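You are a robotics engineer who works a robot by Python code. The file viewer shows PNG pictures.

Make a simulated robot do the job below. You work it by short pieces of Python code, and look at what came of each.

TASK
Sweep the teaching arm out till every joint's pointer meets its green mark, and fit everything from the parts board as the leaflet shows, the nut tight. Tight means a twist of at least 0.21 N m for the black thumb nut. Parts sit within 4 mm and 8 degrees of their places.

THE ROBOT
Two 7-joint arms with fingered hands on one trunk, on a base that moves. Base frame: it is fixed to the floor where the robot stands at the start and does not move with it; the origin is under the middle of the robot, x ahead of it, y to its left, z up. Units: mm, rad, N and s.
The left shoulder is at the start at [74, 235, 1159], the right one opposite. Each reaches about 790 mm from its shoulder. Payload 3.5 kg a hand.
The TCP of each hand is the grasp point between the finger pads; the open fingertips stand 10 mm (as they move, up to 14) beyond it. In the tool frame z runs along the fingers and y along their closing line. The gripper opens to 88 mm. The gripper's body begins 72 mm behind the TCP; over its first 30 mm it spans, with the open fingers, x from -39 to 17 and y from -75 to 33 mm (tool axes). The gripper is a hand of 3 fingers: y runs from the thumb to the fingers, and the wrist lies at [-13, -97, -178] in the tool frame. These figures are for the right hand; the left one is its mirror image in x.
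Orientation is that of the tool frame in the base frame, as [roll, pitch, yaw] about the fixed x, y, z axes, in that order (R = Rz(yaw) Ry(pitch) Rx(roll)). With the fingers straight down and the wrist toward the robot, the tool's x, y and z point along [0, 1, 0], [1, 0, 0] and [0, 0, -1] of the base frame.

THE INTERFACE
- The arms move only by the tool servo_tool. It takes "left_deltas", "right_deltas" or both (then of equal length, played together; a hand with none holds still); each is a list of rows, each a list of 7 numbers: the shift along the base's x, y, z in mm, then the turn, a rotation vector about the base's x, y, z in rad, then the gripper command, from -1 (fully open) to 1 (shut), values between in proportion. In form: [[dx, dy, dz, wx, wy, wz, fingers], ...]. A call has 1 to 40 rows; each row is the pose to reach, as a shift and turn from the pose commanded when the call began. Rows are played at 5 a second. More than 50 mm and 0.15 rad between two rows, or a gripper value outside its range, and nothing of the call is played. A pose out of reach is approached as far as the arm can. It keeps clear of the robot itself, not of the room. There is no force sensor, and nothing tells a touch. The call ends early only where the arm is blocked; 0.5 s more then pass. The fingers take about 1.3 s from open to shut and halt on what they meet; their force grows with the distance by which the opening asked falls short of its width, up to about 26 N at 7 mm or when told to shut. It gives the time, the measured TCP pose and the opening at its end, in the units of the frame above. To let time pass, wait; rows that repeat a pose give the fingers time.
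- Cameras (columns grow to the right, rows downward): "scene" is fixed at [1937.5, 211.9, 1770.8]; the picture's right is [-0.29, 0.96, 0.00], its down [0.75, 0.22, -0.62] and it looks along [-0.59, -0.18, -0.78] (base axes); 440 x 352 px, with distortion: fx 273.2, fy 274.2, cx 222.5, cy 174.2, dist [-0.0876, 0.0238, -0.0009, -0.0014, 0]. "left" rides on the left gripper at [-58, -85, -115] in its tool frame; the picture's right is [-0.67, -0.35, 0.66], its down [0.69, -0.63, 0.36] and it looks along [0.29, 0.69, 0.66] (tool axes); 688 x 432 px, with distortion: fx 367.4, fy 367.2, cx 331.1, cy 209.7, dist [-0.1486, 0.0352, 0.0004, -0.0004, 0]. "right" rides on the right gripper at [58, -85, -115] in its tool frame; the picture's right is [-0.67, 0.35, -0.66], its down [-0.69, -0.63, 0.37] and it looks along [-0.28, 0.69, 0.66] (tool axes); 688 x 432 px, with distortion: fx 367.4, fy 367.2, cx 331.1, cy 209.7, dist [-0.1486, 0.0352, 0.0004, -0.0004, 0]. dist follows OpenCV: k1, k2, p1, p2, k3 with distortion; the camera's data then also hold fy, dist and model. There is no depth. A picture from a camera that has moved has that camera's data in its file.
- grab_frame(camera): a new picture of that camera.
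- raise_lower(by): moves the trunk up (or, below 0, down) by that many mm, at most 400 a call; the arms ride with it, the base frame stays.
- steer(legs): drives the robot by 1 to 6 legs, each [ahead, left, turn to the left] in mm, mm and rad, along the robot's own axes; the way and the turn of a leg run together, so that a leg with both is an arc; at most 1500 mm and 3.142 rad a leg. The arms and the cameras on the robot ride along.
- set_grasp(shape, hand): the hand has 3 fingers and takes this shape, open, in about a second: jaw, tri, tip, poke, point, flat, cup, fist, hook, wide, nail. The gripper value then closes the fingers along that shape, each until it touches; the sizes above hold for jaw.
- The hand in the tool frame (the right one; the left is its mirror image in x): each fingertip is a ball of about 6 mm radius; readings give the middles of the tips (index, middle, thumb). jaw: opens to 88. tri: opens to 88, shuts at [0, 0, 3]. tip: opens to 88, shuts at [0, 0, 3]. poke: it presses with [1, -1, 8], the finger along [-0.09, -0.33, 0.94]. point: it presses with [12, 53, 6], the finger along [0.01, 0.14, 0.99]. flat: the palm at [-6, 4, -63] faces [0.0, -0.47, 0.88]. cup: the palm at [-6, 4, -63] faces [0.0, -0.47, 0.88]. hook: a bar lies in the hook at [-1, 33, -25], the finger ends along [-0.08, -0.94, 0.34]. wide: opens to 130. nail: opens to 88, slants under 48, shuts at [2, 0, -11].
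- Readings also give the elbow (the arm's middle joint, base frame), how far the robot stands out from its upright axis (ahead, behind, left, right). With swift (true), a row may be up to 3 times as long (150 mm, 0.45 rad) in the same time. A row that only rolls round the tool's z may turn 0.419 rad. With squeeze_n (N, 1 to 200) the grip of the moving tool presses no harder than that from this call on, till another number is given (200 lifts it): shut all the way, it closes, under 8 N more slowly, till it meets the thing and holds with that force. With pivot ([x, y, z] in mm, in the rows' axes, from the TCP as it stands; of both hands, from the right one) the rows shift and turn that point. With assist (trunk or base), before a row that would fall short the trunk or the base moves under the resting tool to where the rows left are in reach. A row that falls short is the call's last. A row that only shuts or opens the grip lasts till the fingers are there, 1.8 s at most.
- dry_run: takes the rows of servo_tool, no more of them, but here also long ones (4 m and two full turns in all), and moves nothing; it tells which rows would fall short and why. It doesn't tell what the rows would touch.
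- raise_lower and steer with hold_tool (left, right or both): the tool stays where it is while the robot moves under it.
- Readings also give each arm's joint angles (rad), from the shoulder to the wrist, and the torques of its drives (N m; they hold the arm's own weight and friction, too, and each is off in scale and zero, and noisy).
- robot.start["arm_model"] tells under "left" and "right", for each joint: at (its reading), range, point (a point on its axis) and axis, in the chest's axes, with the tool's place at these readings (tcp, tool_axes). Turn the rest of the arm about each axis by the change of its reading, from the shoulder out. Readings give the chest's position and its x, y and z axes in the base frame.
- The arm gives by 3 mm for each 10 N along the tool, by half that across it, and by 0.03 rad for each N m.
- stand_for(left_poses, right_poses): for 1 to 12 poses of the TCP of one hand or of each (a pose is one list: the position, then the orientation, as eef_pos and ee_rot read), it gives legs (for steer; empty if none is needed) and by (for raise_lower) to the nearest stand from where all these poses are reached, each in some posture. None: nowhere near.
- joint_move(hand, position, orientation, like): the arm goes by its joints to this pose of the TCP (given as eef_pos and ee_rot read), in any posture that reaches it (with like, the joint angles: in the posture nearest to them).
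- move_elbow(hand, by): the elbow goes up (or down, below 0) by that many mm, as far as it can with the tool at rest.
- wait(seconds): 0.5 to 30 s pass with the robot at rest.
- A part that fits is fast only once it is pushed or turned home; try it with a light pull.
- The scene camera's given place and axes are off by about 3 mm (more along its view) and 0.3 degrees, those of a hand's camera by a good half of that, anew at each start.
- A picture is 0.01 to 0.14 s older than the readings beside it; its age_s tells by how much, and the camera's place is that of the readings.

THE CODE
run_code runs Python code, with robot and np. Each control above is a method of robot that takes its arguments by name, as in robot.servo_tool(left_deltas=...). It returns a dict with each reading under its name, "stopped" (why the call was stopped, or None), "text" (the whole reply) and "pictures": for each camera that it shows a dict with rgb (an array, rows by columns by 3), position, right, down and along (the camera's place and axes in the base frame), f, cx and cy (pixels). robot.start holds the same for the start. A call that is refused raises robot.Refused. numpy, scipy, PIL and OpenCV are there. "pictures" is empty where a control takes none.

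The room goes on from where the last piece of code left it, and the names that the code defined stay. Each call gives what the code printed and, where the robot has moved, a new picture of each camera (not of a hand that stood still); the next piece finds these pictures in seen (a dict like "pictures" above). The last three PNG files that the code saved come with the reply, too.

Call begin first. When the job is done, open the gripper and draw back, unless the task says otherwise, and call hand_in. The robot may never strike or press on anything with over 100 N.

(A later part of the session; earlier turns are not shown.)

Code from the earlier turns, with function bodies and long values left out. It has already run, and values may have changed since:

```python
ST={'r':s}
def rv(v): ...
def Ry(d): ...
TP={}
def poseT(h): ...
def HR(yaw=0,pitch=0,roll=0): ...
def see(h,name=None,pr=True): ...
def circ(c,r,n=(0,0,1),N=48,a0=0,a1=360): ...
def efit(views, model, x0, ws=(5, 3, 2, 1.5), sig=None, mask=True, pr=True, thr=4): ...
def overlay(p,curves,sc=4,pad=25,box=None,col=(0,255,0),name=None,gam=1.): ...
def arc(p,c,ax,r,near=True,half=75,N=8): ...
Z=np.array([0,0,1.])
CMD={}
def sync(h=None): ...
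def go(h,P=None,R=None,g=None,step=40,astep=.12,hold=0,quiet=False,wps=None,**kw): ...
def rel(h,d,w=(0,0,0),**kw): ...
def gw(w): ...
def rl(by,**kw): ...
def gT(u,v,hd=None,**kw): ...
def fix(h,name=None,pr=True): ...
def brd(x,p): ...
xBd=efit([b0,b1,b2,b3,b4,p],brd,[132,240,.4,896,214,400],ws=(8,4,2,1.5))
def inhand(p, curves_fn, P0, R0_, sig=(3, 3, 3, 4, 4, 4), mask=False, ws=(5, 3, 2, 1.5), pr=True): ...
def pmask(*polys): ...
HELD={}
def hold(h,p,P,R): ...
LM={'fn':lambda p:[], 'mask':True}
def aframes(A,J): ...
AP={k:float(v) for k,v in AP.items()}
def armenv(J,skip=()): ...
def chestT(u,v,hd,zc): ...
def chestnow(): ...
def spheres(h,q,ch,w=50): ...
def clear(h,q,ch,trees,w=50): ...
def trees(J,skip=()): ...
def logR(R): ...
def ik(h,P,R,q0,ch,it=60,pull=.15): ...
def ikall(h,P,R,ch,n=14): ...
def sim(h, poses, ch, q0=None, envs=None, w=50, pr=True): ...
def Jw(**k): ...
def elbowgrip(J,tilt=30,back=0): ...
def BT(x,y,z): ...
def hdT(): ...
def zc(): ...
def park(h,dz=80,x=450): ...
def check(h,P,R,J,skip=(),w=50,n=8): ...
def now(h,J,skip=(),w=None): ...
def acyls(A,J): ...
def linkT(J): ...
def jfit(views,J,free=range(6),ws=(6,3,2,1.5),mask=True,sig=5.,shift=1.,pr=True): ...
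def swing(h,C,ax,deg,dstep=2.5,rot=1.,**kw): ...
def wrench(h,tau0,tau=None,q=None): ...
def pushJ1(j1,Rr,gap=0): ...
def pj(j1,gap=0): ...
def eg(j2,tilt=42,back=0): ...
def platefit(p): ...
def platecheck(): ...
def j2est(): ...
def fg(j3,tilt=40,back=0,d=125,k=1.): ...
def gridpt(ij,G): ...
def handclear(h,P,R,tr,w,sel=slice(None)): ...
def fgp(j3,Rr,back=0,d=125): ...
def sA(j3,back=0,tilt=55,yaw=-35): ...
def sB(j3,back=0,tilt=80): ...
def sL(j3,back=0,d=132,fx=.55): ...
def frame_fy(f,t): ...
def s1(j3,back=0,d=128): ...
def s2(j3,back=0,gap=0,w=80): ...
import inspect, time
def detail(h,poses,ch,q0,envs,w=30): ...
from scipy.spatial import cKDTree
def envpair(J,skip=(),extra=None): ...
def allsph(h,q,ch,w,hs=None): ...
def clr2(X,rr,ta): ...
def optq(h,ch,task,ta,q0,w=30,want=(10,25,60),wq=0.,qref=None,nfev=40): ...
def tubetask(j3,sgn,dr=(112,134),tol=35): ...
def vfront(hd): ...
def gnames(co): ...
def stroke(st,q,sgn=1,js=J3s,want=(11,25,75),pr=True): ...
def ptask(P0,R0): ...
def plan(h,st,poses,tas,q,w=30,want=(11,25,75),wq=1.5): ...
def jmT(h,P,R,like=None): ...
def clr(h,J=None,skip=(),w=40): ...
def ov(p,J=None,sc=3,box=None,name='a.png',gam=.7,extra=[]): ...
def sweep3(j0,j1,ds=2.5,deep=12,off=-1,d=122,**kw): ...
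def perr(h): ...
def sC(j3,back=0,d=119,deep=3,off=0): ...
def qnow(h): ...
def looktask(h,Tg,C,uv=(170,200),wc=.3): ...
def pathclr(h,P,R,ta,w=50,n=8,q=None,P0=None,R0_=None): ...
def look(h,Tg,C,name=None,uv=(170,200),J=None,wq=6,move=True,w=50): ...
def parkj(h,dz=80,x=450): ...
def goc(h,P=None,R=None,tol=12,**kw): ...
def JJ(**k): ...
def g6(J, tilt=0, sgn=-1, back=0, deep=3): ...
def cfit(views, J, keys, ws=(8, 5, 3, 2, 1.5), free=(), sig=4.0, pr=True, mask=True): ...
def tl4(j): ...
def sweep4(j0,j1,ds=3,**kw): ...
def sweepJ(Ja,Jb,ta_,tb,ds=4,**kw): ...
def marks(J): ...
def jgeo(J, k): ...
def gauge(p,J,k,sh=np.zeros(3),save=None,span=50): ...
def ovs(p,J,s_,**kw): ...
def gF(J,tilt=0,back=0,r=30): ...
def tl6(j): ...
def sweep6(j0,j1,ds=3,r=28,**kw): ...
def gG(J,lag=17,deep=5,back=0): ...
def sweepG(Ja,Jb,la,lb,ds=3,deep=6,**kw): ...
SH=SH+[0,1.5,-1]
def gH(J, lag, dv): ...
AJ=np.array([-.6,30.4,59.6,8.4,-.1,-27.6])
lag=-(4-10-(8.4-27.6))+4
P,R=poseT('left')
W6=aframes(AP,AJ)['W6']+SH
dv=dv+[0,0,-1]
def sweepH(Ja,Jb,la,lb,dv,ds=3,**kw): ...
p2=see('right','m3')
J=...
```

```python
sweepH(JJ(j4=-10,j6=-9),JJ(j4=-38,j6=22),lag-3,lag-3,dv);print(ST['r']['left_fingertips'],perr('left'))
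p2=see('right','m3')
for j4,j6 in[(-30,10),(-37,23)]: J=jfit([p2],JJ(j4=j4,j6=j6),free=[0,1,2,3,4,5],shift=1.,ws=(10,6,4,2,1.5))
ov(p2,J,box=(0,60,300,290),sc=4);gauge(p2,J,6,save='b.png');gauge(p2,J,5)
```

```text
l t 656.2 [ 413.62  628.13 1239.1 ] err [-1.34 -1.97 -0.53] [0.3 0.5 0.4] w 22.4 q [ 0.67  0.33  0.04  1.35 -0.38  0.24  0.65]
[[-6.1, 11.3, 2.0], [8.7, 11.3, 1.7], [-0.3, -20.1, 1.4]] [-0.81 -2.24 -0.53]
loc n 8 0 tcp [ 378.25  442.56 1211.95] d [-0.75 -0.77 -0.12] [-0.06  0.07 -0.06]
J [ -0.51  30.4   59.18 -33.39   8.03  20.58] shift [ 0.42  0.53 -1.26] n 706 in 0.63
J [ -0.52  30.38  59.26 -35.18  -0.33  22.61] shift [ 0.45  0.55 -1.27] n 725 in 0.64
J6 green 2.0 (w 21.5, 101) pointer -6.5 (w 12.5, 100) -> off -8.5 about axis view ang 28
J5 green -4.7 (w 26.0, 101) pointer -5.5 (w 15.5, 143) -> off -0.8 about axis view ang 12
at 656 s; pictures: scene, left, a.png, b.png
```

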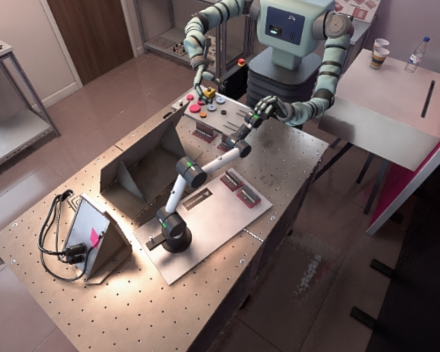

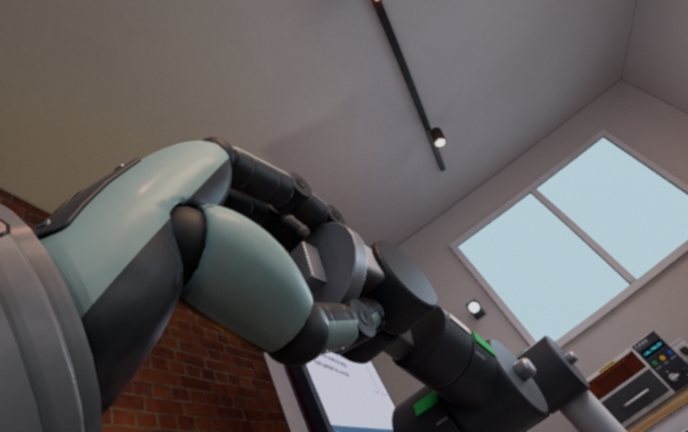

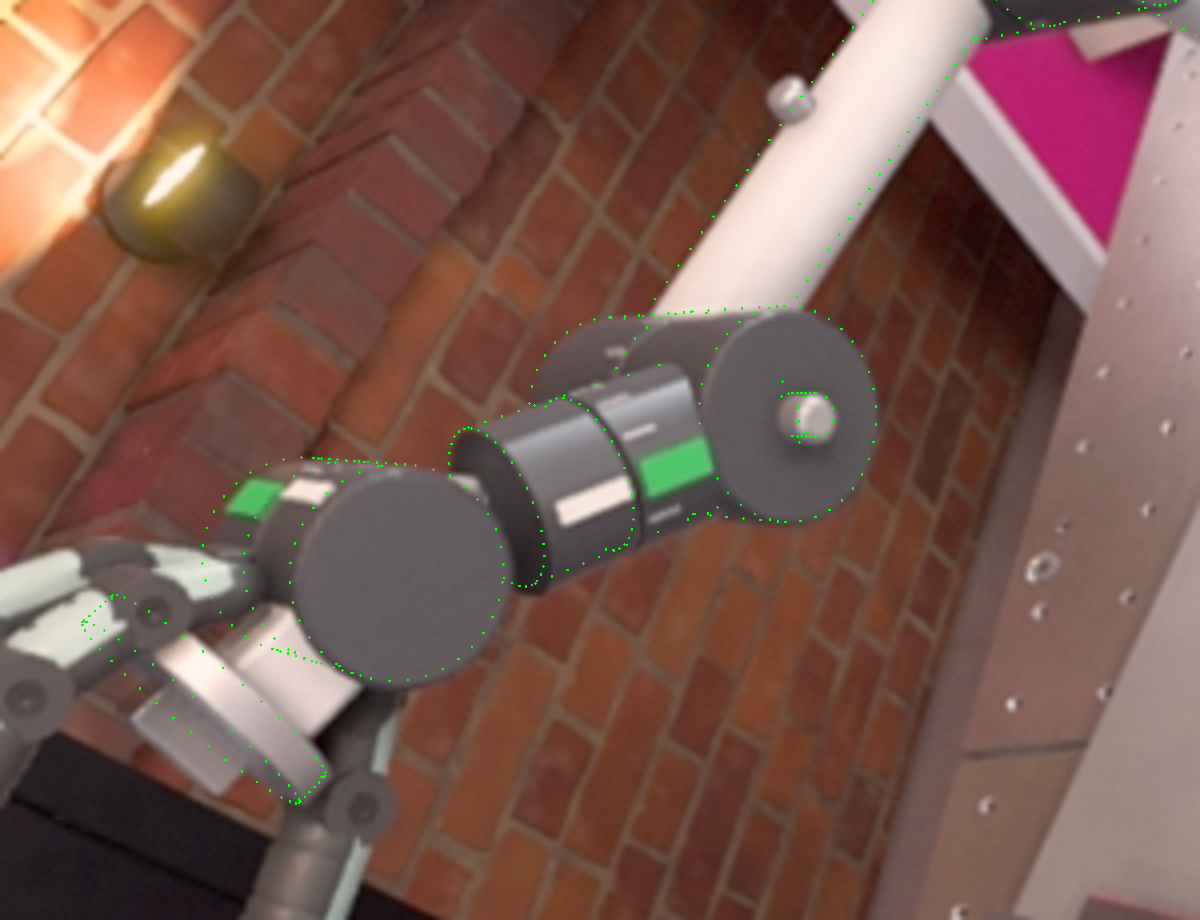

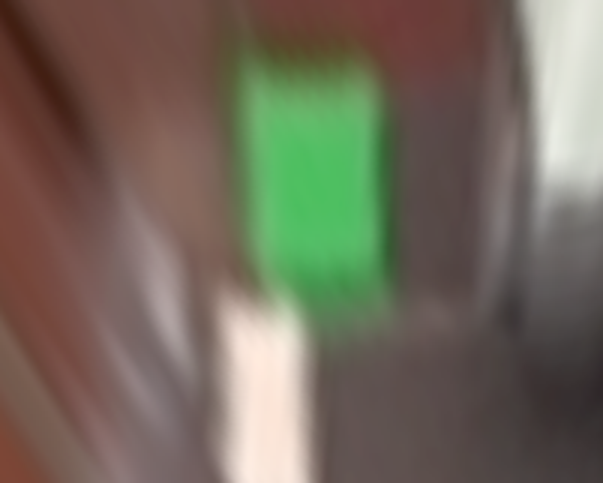

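```python
sweepH(JJ(j4=-38,j6=22),JJ(j4=-43,j6=30),lag-3,lag-3,dv,ds=2);print(ST['r']['left_fingertips'],perr('left'))
p2=see('right','m3');J=jfit([p2],JJ(j4=-41,j6=30),free=[0,1,2,3,4,5],shift=1.,ws=(10,6,4,2,1.5))
gauge(p2,J,6,save='b.png');gauge(p2,J,5)
```

```text
l t 657.3 [ 418.03  628.61 1244.1 ] err [-1.53 -0.33 -0.4 ] [0.4 0.7 0.5] w 22.7 q [ 0.69  0.29  0.08  1.29 -0.41  0.33  0.59]
[[-6.1, 11.3, 2.0], [8.7, 11.3, 1.7], [-0.3, -20.1, 1.4]] [-1.4  -0.69 -0.4 ]
loc n 8 0 tcp [ 377.78  442.39 1212.08] d [-0.8  -0.7  -0.21] [-0.07  0.08 -0.05]
J [ -0.58  30.38  59.19 -40.39  -0.61  30.96] shift [ 0.33  0.6  -1.33] n 726 in 0.65
J6 green 3.3 (w 22.0, 92) pointer 2.8 (w 13.0, 98) -> off -0.5 about axis view ang 37
J5 green -4.7 (w 26.0, 97) pointer -5.2 (w 15.0, 140) -> off -0.5 about axis view ang 8
at 657 s; pictures: scene, left, b.png
```

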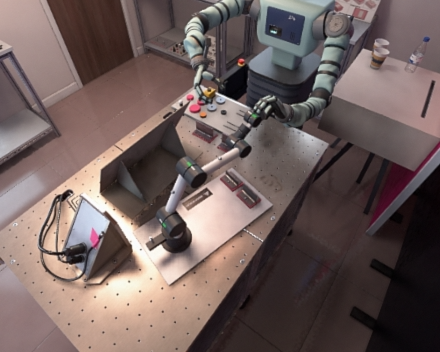

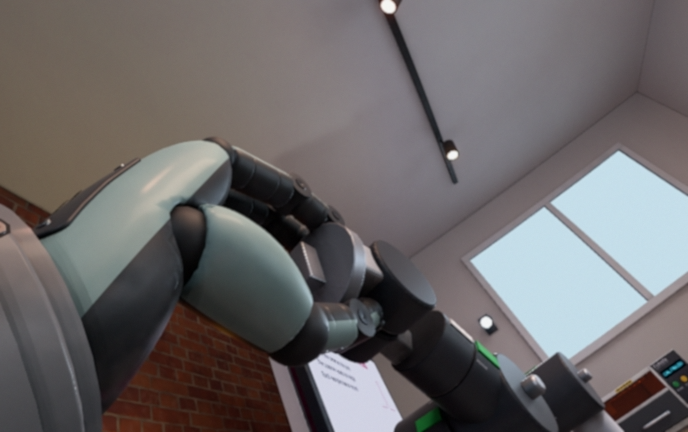

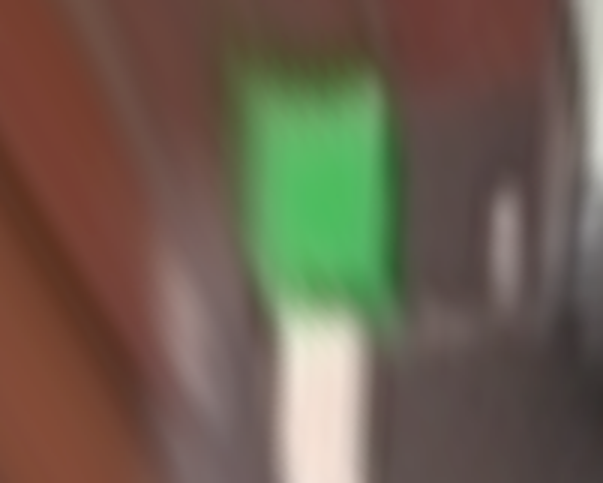

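```python
go('left',g=gw(74));sync('left');P0,R0=CMD['left'];goc('left',P0-R0[:,2]*60,step=15)
p=see('left','m5');p2=see('right','m3');AJ=np.array([-.6,30.4,59.3,-40.4,-.5,30]);J,SH=cfit([p2,p],AJ,['w6+','w6-','fl','r5b'],free=[3]);AJ=J
print(ST['r']['left_fingertips']);gauge(p2,AJ,6,SH);gauge(p2,AJ,5,SH)
TIP=np.mean(ST['r']['left_fingertips'][:2],0)
def pJ4(j4,gap=0,back=0):
    F=aframes(AP,JJ(j4=j4));pitch=np.interp(j4,[-40,0,60],[38,22,20]);na=np.interp(j4,[-40,-10,60],[-28,-10,60])
    R=F['R1']@Ry(pitch-90)@HR(0);n=F['R1']@Ry(-na)@Z
    return F['W6']+SH+n*(24+gap)-R@TIP-R[:,2]*back,R
js=[-40,-40,-25,-10,5,20,40,60];poses=[pJ4(j,0 if i else 8,0 if i else 50) for i,j in enumerate(js)];print(poses[0][1])
oo=plan('left',None,poses,[cKDTree(armenv(JJ(j4=j),('w6+','w6-'))) for j in js],qnow('left'),w=74,want=(5,20,60),wq=3)
```

```text
l t 658.9 [ 419.3   629.51 1244.6 ] err [-0.27  0.57  0.1 ] [0.1 0.3 0.2] w 73.9 q [ 0.7   0.28  0.08  1.28 -0.41  0.35  0.58]
l t 660.2 [ 363.14  644.92 1245.5 ] err [ 2.01  0.75 -0.31] [-0.   0.1 -0.1] w 73.8 q [ 0.52  0.35  0.05  1.58 -0.35  0.21  0.68]
loc n 0 0 tcp [ 361.82  644.97 1246.78] d [0. 0. 0.] [0. 0. 0.]
loc n 8 0 tcp [ 377.04  443.69 1212.24] d [-0.19 -0.61 -0.74] [-0.06  0.02 -0.07]
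J [ -0.6   30.4   59.3  -39.95  -0.5   30.  ] shift [ 1.93  3.77 -2.1 ] n 337 in 0.52
[[-5.7, 43.0, 3.0], [9.2, 42.9, 2.7], [-0.7, -43.2, 3.4]]
J6 green -1.3 (w 23.0, 93) pointer -3.0 (w 14.5, 146) -> off -1.7 about axis view ang 36
J5 green -1.8 (w 26.0, 96) pointer -1.8 (w 15.0, 139) -> off 0.0 about axis view ang 9
[[ 0.25  0.6   0.76]
 [ 0.97 -0.15 -0.19]
 [ 0.    0.79 -0.62]]
0 [ 386.  638. 1265.] t0.0 env (285, 309) arm (23, 66) [ 0.93  1.06 -0.6   1.69  0.53 -0.62  1.09]
1 [ 421.  629. 1228.] t0.1 env (239, 266) arm (5, 17) [ 0.94  0.93 -0.63  1.51  0.42 -0.5   1.04]
2 [ 409.  632. 1207.] t0.1 env (219, 216) arm (10, 17) [ 0.76  0.82 -0.46  1.56  0.18 -0.41  1.03]
3 [ 402.  634. 1183.] t0.0 env (196, 169) arm (16, 19) [ 0.63  0.67 -0.31  1.54 -0.03 -0.25  0.95]
4 [ 397.  635. 1159.] t0.0 env (174, 135) arm (18, 26) [ 0.55  0.54 -0.2   1.49 -0.17 -0.09  0.84]
5 [ 396.  636. 1135.] t0.0 env (152, 126) arm (22, 37) [ 0.52  0.48 -0.17  1.44 -0.23  0.    0.79]
6 [ 405.  633. 1103.] t0.0 env (121, 105) arm (23, 52) [ 0.52  0.4  -0.12  1.32 -0.29  0.14  0.69]
7 [ 423.  629. 1077.] t0.0 env (89, 101) arm (24, 66) [ 0.58  0.32 -0.07  1.13 -0.34  0.3   0.57]
at 660 s; pictures: scene, left
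```

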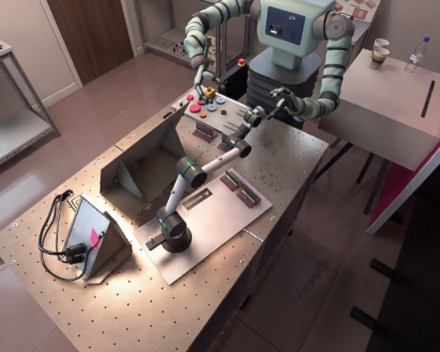

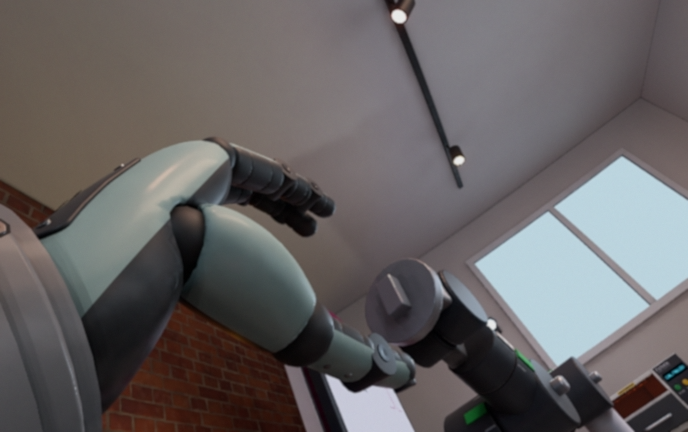

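```python
P,R=pJ4(-40,10,50);pc=pathclr('left',P,R,cKDTree(armenv(AJ)),w=74)[0];print(pc);assert pc[1:5].min()>8
goc('left',P,R);sync('left');goc('left',*pJ4(-40,7,0),step=15)
def sweep4(j0,j1,ds=3,**kw):
    n=int(np.ceil(abs(j1-j0)/ds));return go('left',wps=[(*pJ4(j),None) for j in np.linspace(j0,j1,n+1)[1:]],**kw)
sweep4(-42,-8);print(ST['r']['left_fingertips'],perr('left'))
p2=see('right','m3');J=jfit([p2],JJ(j4=-11),free=[0,1,2,3,4,5],shift=1.,ws=(10,6,4,2,1.5));ov(p2,J,box=(0,100,300,330),sc=3,name='b.png')
if abs(J[3]+10)<6:
    sweep4(-8,25);print(ST['r']['left_fingertips'],perr('left'));clr('left',JJ(j4=22),w=74)
    p2=see('right','m3');J=jfit([p2],JJ(j4=23),free=[0,1,2,3,4,5],shift=1.,ws=(10,6,4,2,1.5));ov(p2,J,box=(50,100,350,380),sc=3)
```

```text
[  0.   227.87 143.64  22.93  66.24   0.8 ]
l t 661.8 [ 386.95  637.48 1266.9 ] err [-0.09 -0.46 -0.29] [-0.1 -0.3  0.1] w 73.9 q [ 0.94  1.05 -0.61  1.68  0.52 -0.61  1.1 ]
l t 662.9 [ 424.47  628.24 1234.5 ] err [ 0.6  -0.34  0.74] [ 0.2  0.2 -0.3] w 73.9 q [ 0.97  0.94 -0.65  1.49  0.45 -0.49  1.02]
l t 665.8 [ 400.22  634.55 1181.8 ] err [-0.82  0.16  1.86] [-0.1 -0.1 -0.1] w 73.3 q [ 0.62  0.65 -0.3   1.52 -0.09 -0.23  0.96]
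[[-5.0, 41.6, 3.4], [8.9, 42.6, 3.3], [-0.7, -43.2, 3.4]] [-0.83 -0.05  1.86]
loc n 8 0 tcp [ 376.85  443.73 1212.56] d [-0.19 -0.6  -0.62] [-0.06  0.02 -0.07]
J [-0.84 30.45 59.38 -9.9   1.93 30.19] shift [ 0.97  0.79 -1.48] n 762 in 0.66
l t 668.4 [ 396.77  633.79 1127.9 ] err [-0.8  -1.48  1.33] [ 0.3 -0.1 -0.2] w 73.0 q [ 0.52  0.46 -0.15  1.41 -0.29  0.04  0.8 ]
[[-4.2, 42.4, 2.5], [8.5, 41.6, 3.8], [-0.7, -43.2, 3.4]] [-0.41 -1.63  1.33]
{'fing': (-6, 'arm'), 'hand': (35, 'arm'), 'fore': (124, 'table'), 'upper': (124, 'table')}
loc n 8 0 tcp [ 377.02  443.61 1212.36] d [-0.14 -0.65 -0.7 ] [-0.07  0.02 -0.07]
J [-0.98 30.47 59.5  22.59  0.48 32.55] shift [ 1.15  0.93 -1.8 ] n 762 in 0.66
at 668 s; pictures: scene, left, b.png, a.png
```

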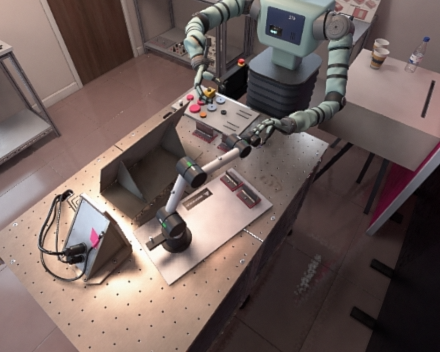

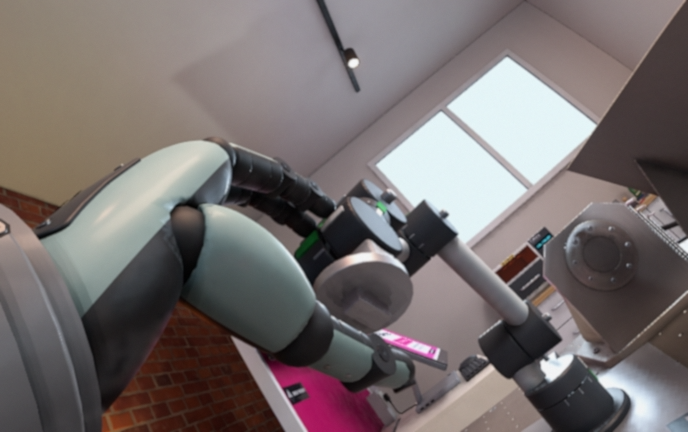

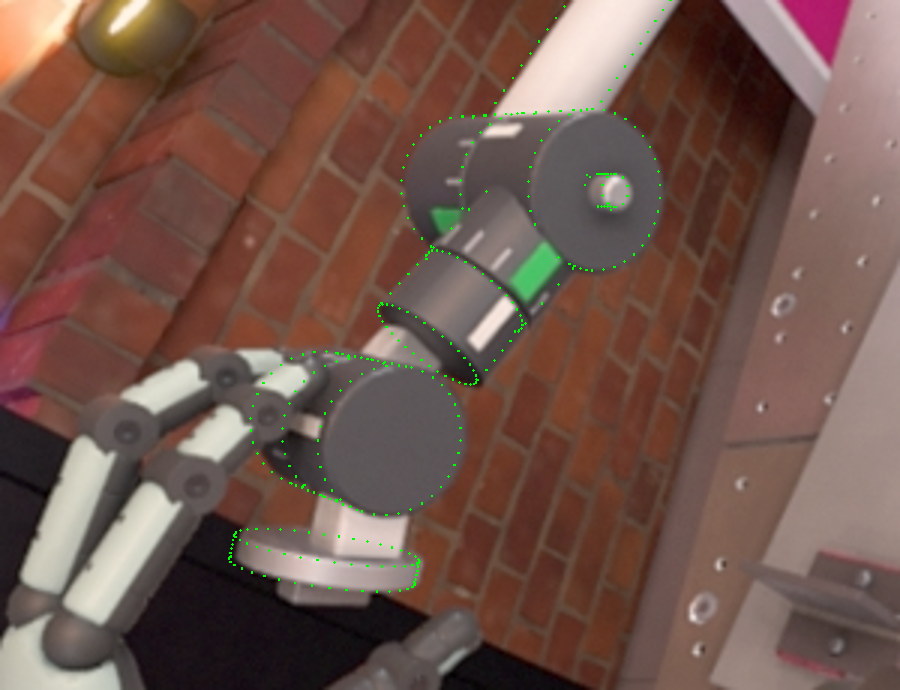

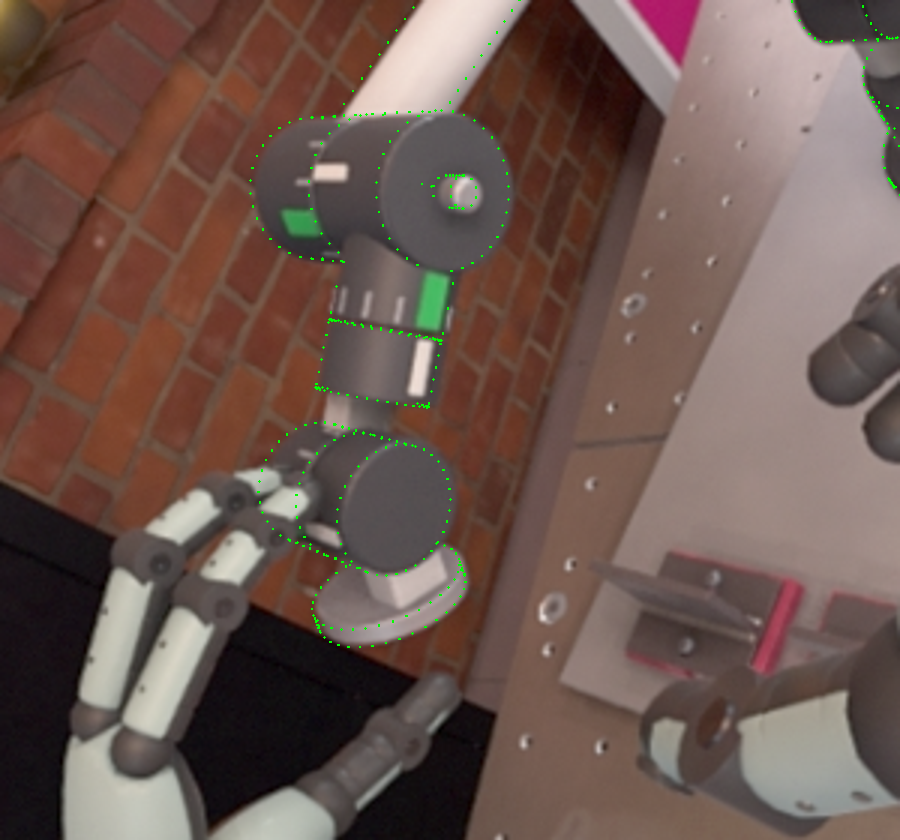

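```python
sweep4(25,58);print(ST['r']['left_fingertips'],perr('left'));clr('left',JJ(j4=56),w=74)
p2=see('right','m3');J=jfit([p2],JJ(j4=56),free=[0,1,2,3,4,5],shift=1.,ws=(10,6,4,2,1.5));ov(p2,J,box=(80,100,380,380),sc=3)
gauge(p2,J,4,save='b.png')
```

```text
l t 671.0 [ 421.53  628.1  1080.4 ] err [ 0.9  -1.3   1.19] [ 0.1  0.1 -0.3] w 74.4 q [ 0.58  0.33 -0.07  1.14 -0.38  0.3   0.62]
[[-3.9, 42.6, 3.4], [10.3, 41.8, 3.8], [-0.7, -43.2, 3.4]] [ 1.19 -1.04  1.19]
{'fing': (-6, 'arm'), 'hand': (58, 'arm'), 'fore': (113, 'table'), 'upper': (116, 'table')}
loc n 8 0 tcp [ 377.44  443.29 1212.01] d [-0.13 -0.67 -0.87] [-0.06  0.02 -0.07]
J [-0.81 30.52 59.43 57.19 -2.21 35.66] shift [ 0.95  0.89 -1.71] n 730 in 0.65
J4 green 2.5 (w 19.5, 78) pointer 1.0 (w 11.5, 128) -> off -1.5 about axis view ang -23
at 671 s; pictures: scene, left, a.png, b.png
```

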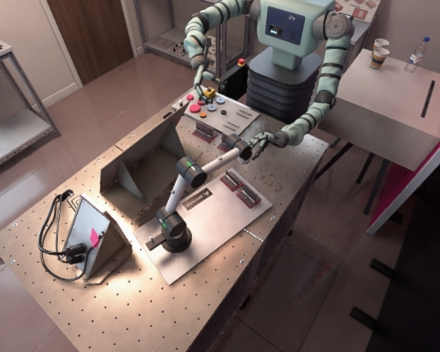

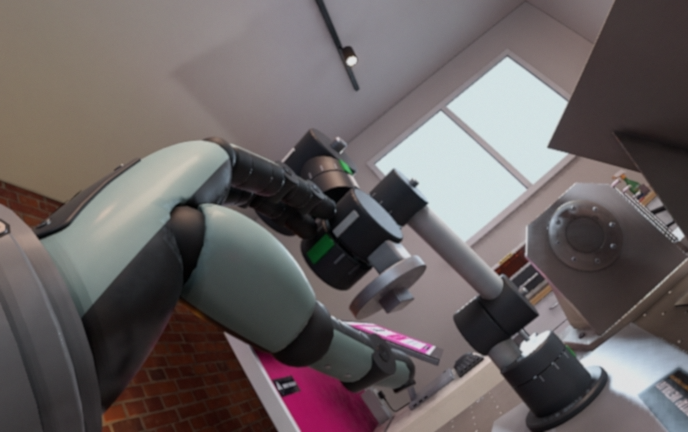

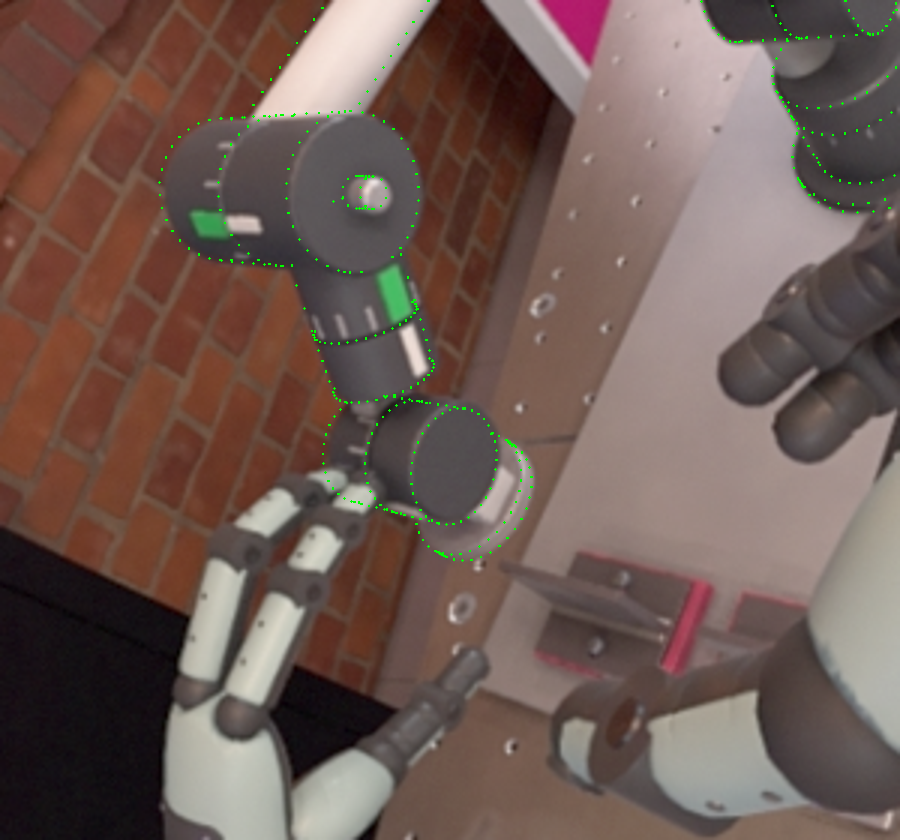

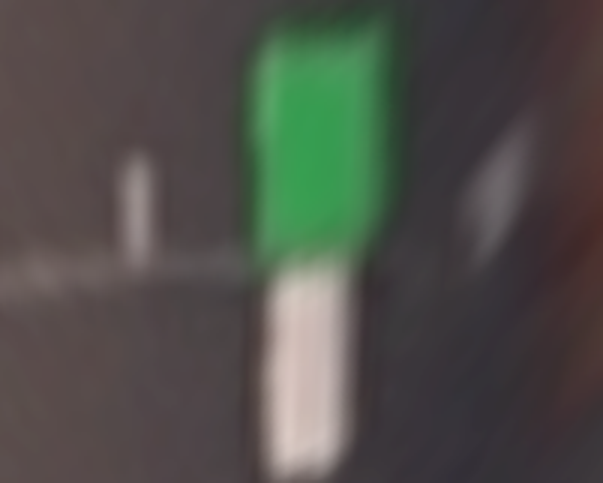

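```python
sweep4(58,60,ds=1);sync('left');P0,R0=CMD['left'];goc('left',P0-R0[:,2]*45,step=15)
p2=see('right','m3');p=see('left','m5');AJ=np.array([-.5,30.3,59.6,60,0,30.])
J=jfit([p2,p],AJ,shift=1.,ws=(10,6,4,2,1.5));Jl,sl=cfit([p],J,['w6+','w6-','fl','r5b'],sig=2.5)
gauge(p2,J,4);gauge(p2,J,5);gauge(p,J,6,sl,save='b.png');ovs(p,J,sl,box=(250,100,560,400),sc=3,gam=.5)
```

```text
l t 671.8 [ 422.57  629.02 1077.8 ] err [-0.26  0.18  0.94] [ 0.2  0.4 -0.3] w 72.8 q [ 0.59  0.32 -0.06  1.12 -0.39  0.31  0.61]
l t 672.8 [ 379.78  638.97 1093.8 ] err [-1.98 -0.68  0.31] [-0.  -0.   0.2] w 74.1 q [ 0.45  0.4  -0.1   1.4  -0.33  0.15  0.72]
loc n 8 0 tcp [ 377.08  443.72 1212.16] d [-0.18 -0.58 -0.79] [-0.06  0.02 -0.08]
loc n 0 0 tcp [ 380.56  638.19 1095.13] d [0. 0. 0.] [0. 0. 0.]
J [-0.96 30.25 60.26 58.46  0.04 31.96] shift [ 0.38  0.71 -0.83] n 1399 in 0.62
J [-0.96 30.25 60.26 58.46  0.04 31.96] shift [-0.73  0.81 -1.06] n 186 in 0.63
J4 green 1.8 (w 20.0, 75) pointer 1.5 (w 11.5, 129) -> off -0.2 about axis view ang -24
J5 green -2.8 (w 29.0, 95) pointer -3.0 (w 16.5, 134) -> off -0.2 about axis view ang 33
J6 green 1.5 (w 22.5, 48) pointer 1.5 (w 13.5, 90) -> off 0.0 about axis view ang 14
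at 673 s; pictures: scene, left, b.png, a.png
```

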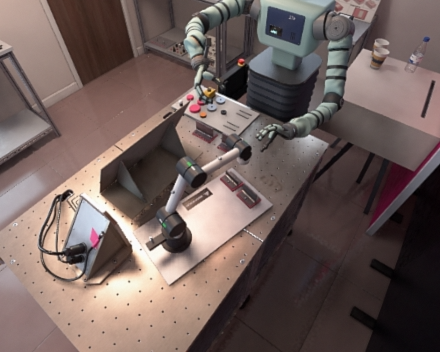

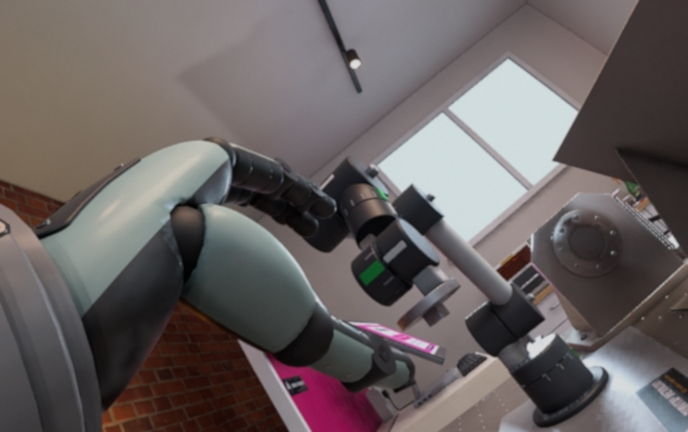

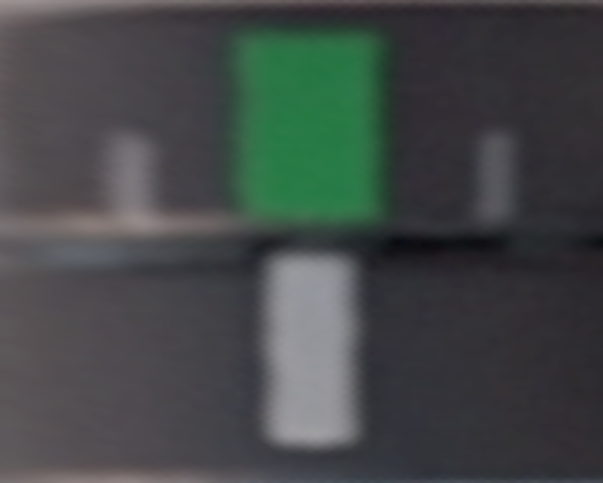

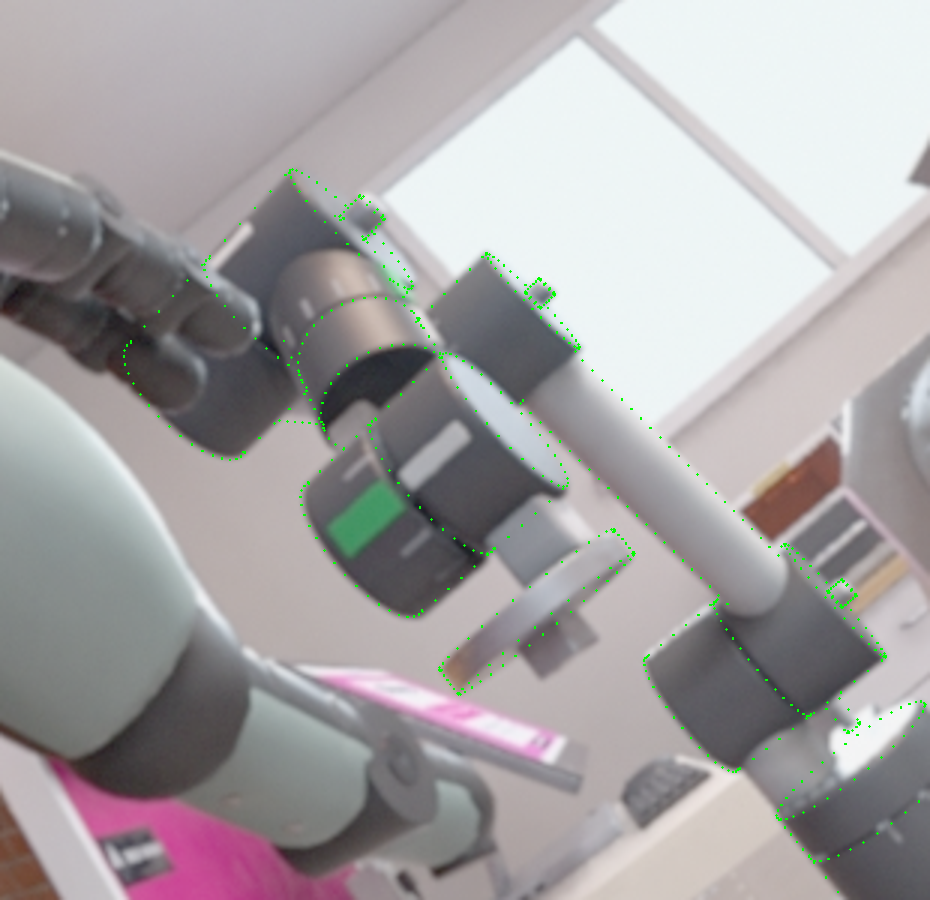

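```python
AJ=np.array([0,30,60,60,0,30.]);TF=cKDTree(armenv(AJ,('tailpin',)))
P0,R0=CMD['left'];goc('left',P0+[-90,20,90],quiet=True);goc('left',(200,650,1330),HR(0,-30))
FF=aframes(AP,AJ);PIN=FF['O']+FF['R1'][:,0]*AP['tail'];print(PIN)
t0=time.time()
for st in[(850,-260,180,1300),(1000,-260,180,1300),(900,-312,150,1280)]:
    ch=chestT(*st);q=np.array([2.,1.8,-2.1,1.2,1.9,-.8,.2]);print(st)
    for yaw in(150,125,100,76,50,25):
        P=PIN+[0,0,78];R=HR(yaw);q,e=ik('right',P,R,q,ch,it=30,pull=0)
        o=optq('right',ch,ptask(P,R),TF,q,w=56,want=(5,20,50),wq=1,nfev=15);q=o['q'];print('  ',yaw,'t%.1f'%o['t'],o['env'],o['arm'],q)
print(time.time()-t0)
```

```text
l t 676.6 [ 196.4   651.43 1328.1 ] err [-3.6   1.43 -1.9 ] [ 0.1 -0.5  0.4] w 74.1 q [ 0.98  1.29 -0.27  2.28  1.46 -1.84  1.57]
[840.73 540.99 892.  ]
(850, -260, 180, 1300)
   150 t150.8 (66, 86) (-4, 48) [ 2.56  2.45 -2.45  0.45  2.12 -1.49 -0.56]
   125 t1.6 (-5, 12) (3, 27) [ 0.29  1.83 -2.16  1.19  1.34  0.75  1.04]
   100 t1.4 (-11, 11) (11, 31) [ 0.44  1.91 -2.14  1.35  1.8   0.3   1.07]
   76 t0.6 (8, 27) (15, 35) [ 0.9   1.93 -2.45  1.36  1.05 -0.19  2.35]
   50 t0.5 (34, 46) (8, 1) [ 0.94  1.87 -2.42  1.27  1.84 -0.55  2.14]
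   25 t2.1 (48, 54) (4, -16) [ 0.89  1.75 -2.42  1.05  2.41 -0.88  2.2 ]
(1000, -260, 180, 1300)
   150 t61.9 (3, 19) (-5, 3) [-0.29  1.79 -0.83  1.12  2.74 -0.28 -0.5 ]
   125 t1.6 (-5, 12) (3, 27) [-0.73  1.75 -0.38  1.17  2.74 -0.15 -0.25]
   100 t5.1 (-8, 13) (12, 30) [ 1.13  1.82 -2.44  1.25  1.4  -0.16  1.65]
   76 t0.6 (8, 27) (15, 35) [ 1.2   1.76 -2.45  1.23  1.6  -0.55  2.01]
   50 t0.5 (34, 39) (8, 1) [ 1.09  1.66 -2.3   1.06  2.02 -0.92  2.21]
   25 t2.6 (47, 34) (5, -16) [ 0.95  1.48 -2.27  0.7   2.53 -1.28  2.36]
(900, -312, 150, 1280)
   150 t19.0 (-15, 21) (4, 28) [ 0.81  1.28 -1.22  0.45  2.74 -0.88 -0.81]
   125 t1.9 (-5, 12) (3, 27) [ 1.02  1.33 -1.75  0.62  2.72 -0.58 -0.29]
   100 t1.6 (-11, 11) (11, 31) [ 1.36  1.26 -2.45  0.79  2.46 -0.37  0.6 ]
   76 t1.1 (8, 26) (15, 35) [ 1.32  1.2  -2.3   0.73  2.04 -0.71  1.44]
   50 t6.7 (28, 1) (7, 9) [ 1.17  1.08 -1.91  0.45  1.95 -1.17  1.87]
   25 t33.5 (19, -4) (9, 5) [ 1.15  1.07 -1.77  0.45  1.92 -1.41  2.33]
2.445417881011963
at 677 s; pictures: scene, left
```

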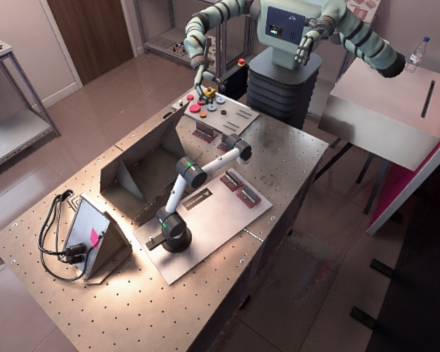

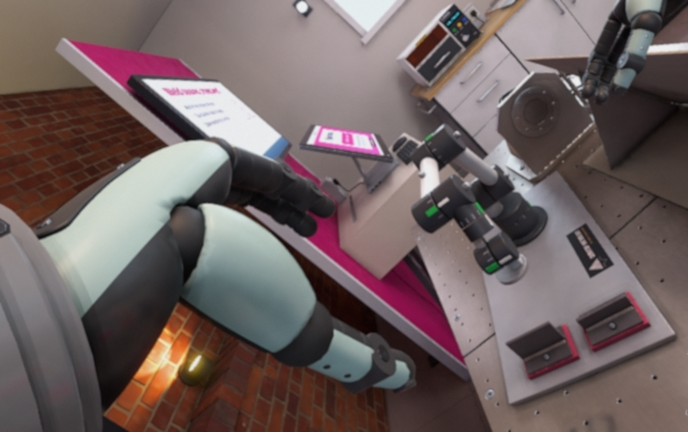

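```python
goc('right',(180,200,1330),HR(0),quiet=True);goc('left',(180,620,1330),HR(0),quiet=True)
gT(-385,390,0);rl(1215-zc());sync()
W1=np.array([61.1,224.,909.3]);W2=np.array([136.,224.5,909.3])
LM['fn']=lambda p:brd(xBd,p);LM['mask']=True
goc('right',W1+[0,0,150],HR(30),g=gw(64),quiet=True);goc('right',W1+[0,0,50],HR(30))
p=fix('right','w0')
def mW(x,p):
    c=x[:3];return [circ(c,x[3]),circ(c,x[4],N=16),arc(p,c-Z*x[5],Z,x[3],True,70,14)]
xW1=efit([p,TP['b0'],TP['b1'],TP['b2']],mW,[*W1,25,4.5,14],sig=[3,3,1,1,1,1]);overlay(p,mW(xW1,p),5,name='a.png',pad=40)
```

```text
base [444.8, 187.8, -0.356] None t 682.6
  T [-385.04  389.63] 0.1
chest [-390.43  392.63 1216.2 ] 4.2 [-290.0, 165.0] [512.0, 260.0, 531.0, 512.0] None [  67.19  619.25 1269.8 ] [  66.61  200.2  1267.9 ]
r t 686.6 [ 64.29 222.4  957.  ] err [ 3.19 -1.6  -2.3 ] [0.1 0.2 0.2] w 64.0 q [ 1.11  1.23 -1.23  2.15  1.17 -1.05  1.14]
loc n 0 71 tcp [ 64.94 222.93 958.29] d [-0.29 -0.46  0.54] [-0.05 -0.04 -0.01]
fit [ 61.11 224.09 909.29  24.93   4.35  14.01] n 236 med 0.15 in 0.96
at 687 s; pictures: scene, right, left, a.png
```

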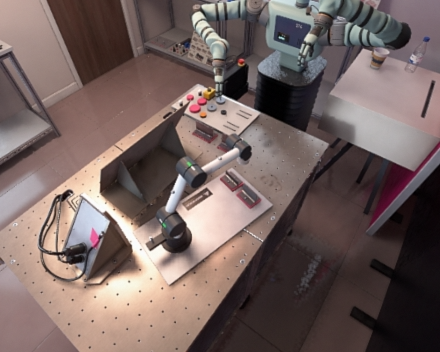

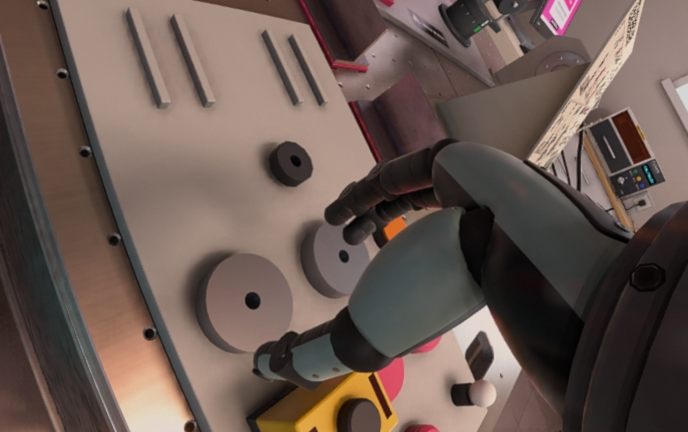

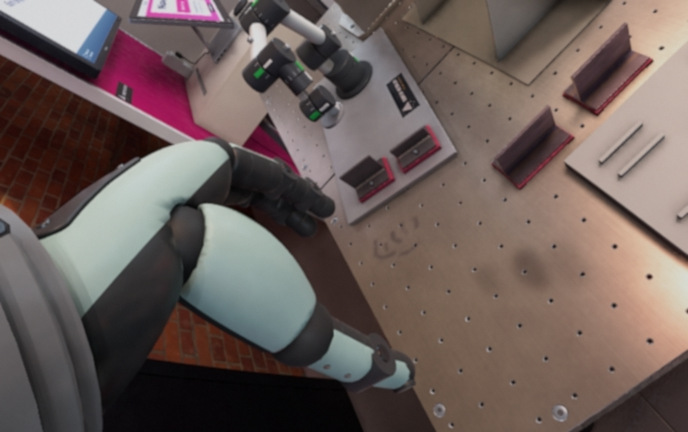

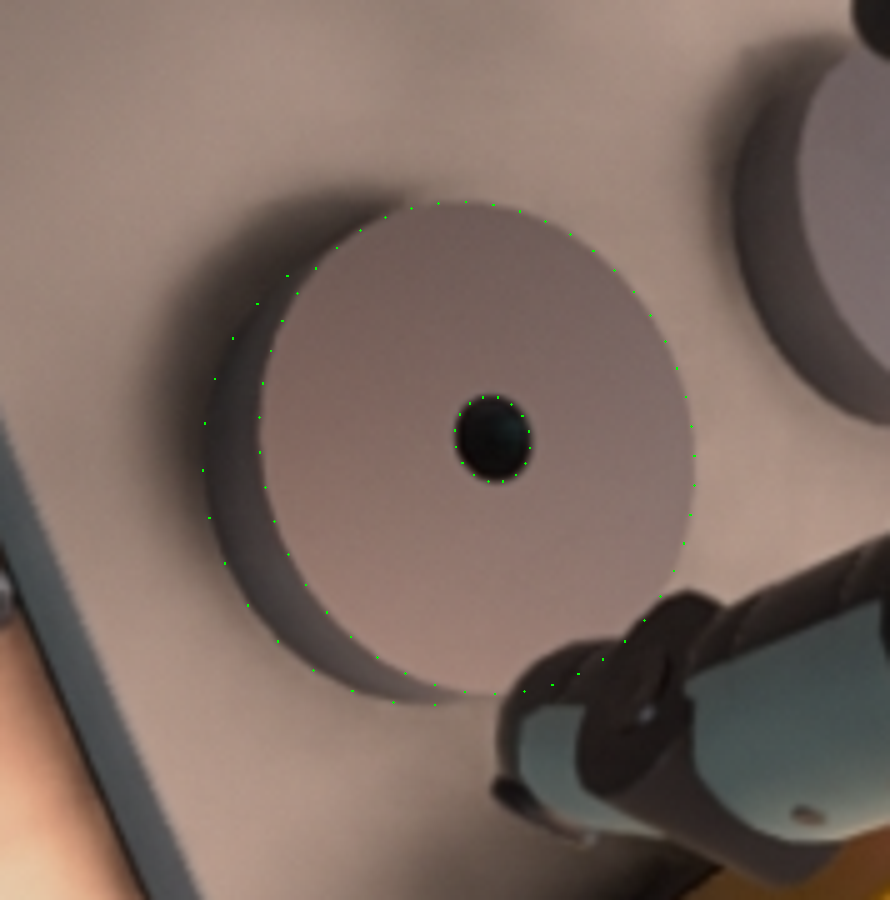

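```python
R=HR(30);Pg=np.r_[xW1[:2],906.2]+R[:,0]*1.2
goc('right',Pg+[0,0,18],R,step=15);p=fix('right')
goc('right',Pg,R,step=8,hold=1);p=see('right')
go('right',g=1,squeeze_n=20);print(ST['r']['right_fingertips'])
rel('right',(0,0,25),step=8)
def mkW(P0,R0_,r=24.95,rh=4.35,t=14.):
    def f(P,R,p):
        n=R[:,2];return [circ(P,r,n),circ(P,rh,n,16),arc(p,P-n*t,n,r,True,70,14)]
    return f
p=see('right','w1');P0=xW1[:3]+[0,0,25];overlay(p,mkW(0,0)(P0,np.eye(3),p),4,box=(200,170,420,390),name='a.png',gam=.6)
```

```text
r t 687.7 [ 59.09 224.3  924.8 ] err [-1.42 -0.83  0.6 ] [ 0.2 -0.3  0.1] w 64.0 q [ 1.06  1.2  -1.27  2.14  1.04 -1.01  1.18]
loc n 0 49 tcp [ 58.83 224.17 925.3 ] d [-0.53 -0.42  0.22] [-0.07 -0.02  0.02]
r t 688.7 [ 61.84 226.07 905.3 ] err [ 1.33  0.95 -0.9 ] [ 0.  -0.1 -0.1] w 64.0 q [ 1.02  1.16 -1.28  2.1   0.99 -1.    1.19]
loc n 0 35 tcp [ 61.09 226.41 905.83] d [-0.48 -0.14 -0.57] [-0.04  0.03  0.  ]
r t 690.6 [ 62.03 226.14 905.2 ] err [ 1.52  1.02 -1.  ] [ 0.  -0.1 -0.1] w 37.5 q [ 1.02  1.16 -1.28  2.1   0.99 -1.    1.19]
[[5.9, 23.8, 3.1], [-10.1, 24.6, 2.7], [-0.1, -28.6, 2.4]]
r t 692.3 [ 61.34 226.85 929.  ] err [ 0.83  1.72 -2.2 ] [ 0.  -0.1 -0.1] w 36.3 q [ 1.07  1.19 -1.26  2.14  1.06 -1.03  1.19]
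loc n 0 51 tcp [ 61.1  225.89 929.9 ] d [-0.34 -0.17  0.43] [-0.04 -0.03  0.  ]
at 692 s; pictures: scene, right, a.png
```

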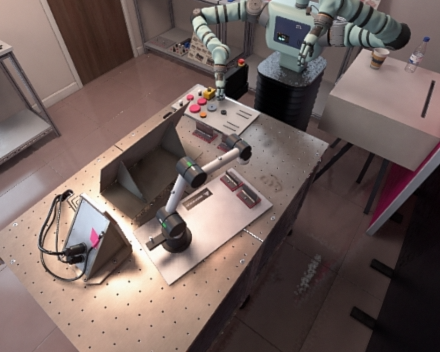

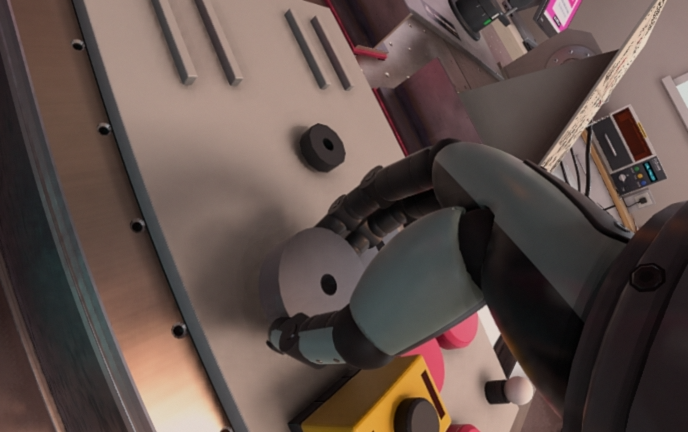

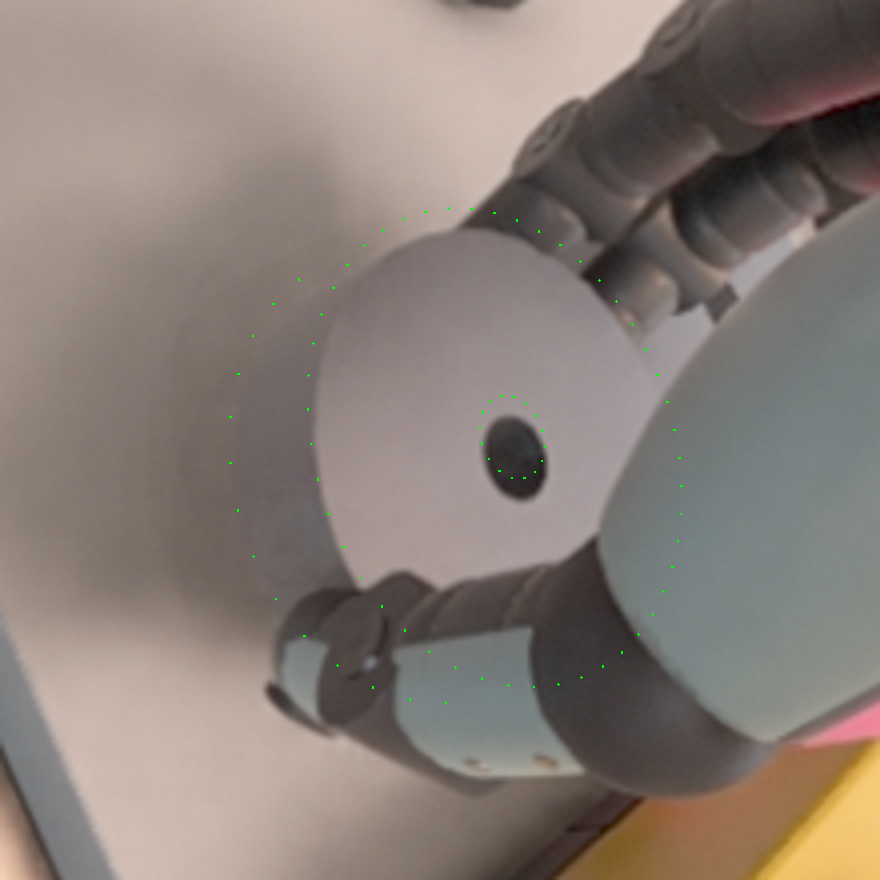

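```python
MWR=pmask([(262,318),(286,310),(305,310),(338,306),(348,298),(356,275),(375,252),(420,215),(688,100),(688,432),(262,432)])
P,R=inhand(p,mkW(0,0),P0+[0,-2,-1],np.eye(3),sig=(3,3,3,4,4,.01),mask=MWR,ws=(7,4,2.5,1.5,1));hold('right',p,P,R);print(P,R[:,2],HELD['right'][0])
overlay(p,mkW(0,0)(P,R,p),4,box=(220,190,420,390),name='a.png',gam=.6)
```

```text
fit [ 0.04 -0.12  0.01  1.06  0.78 -0.  ] n 39 med 0.12 in 0.97
[ 61.15 221.97 933.3 ] [ 0.01 -0.02  1.  ] [-3.43 -1.9  -3.4 ]
at 692 s; pictures: a.png
```

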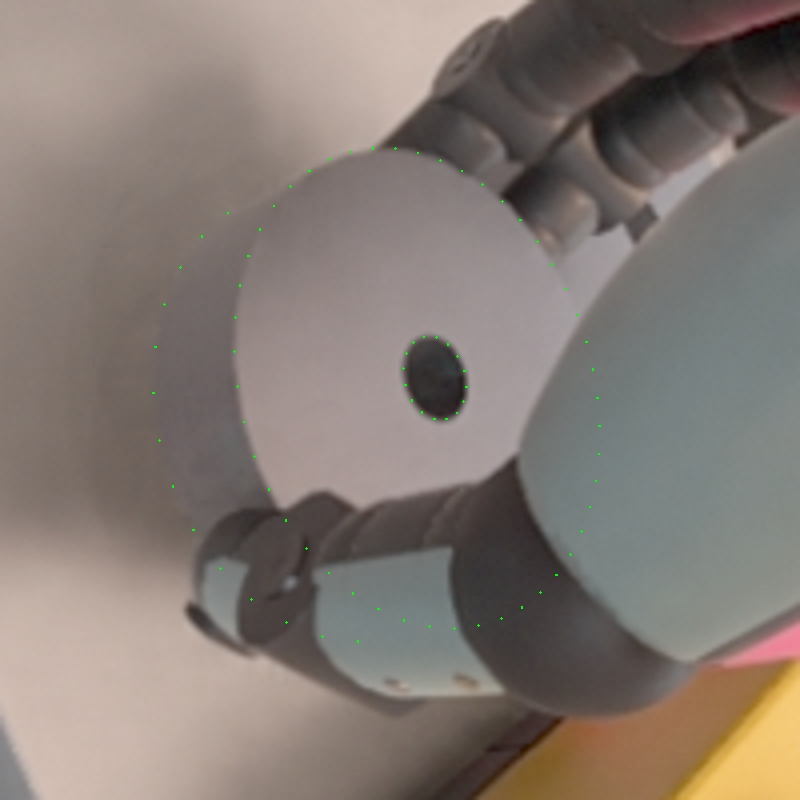

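```python
goc('right',(61,224,1100),step=25,quiet=True);goc('right',BT(430,-300,1250),HR(0),quiet=True)
R=HR(-35);goc('left',(120,400,1150),R,g=gw(64),quiet=True);goc('left',W2+[0,0,130],quiet=True);goc('left',W2+[0,0,50],R)
p=fix('left','w2')
xW2=efit([p,TP['w0'],TP['b0'],TP['b1'],TP['b2']],mW,[*W2,25,4.4,14],sig=[3,3,1,.3,.3,.3]);overlay(p,mW(xW2,p),5,name='a.png',pad=40)
```

```text
l t 701.1 [137.41 226.14 961.1 ] err [1.41 1.64 1.8 ] [ 0.   0.2 -0.1] w 63.3 q [ 1.46  0.13 -1.25  1.16  1.23 -1.23  1.15]
loc n 1 53 tcp [136.43 225.91 960.67] d [-0.51 -0.42 -0.24] [-0.07  0.1   0.01]
fit [135.94 224.58 909.32  24.94   4.27  13.8 ] n 278 med 0.09 in 0.96
at 701 s; pictures: scene, right, left, a.png
```

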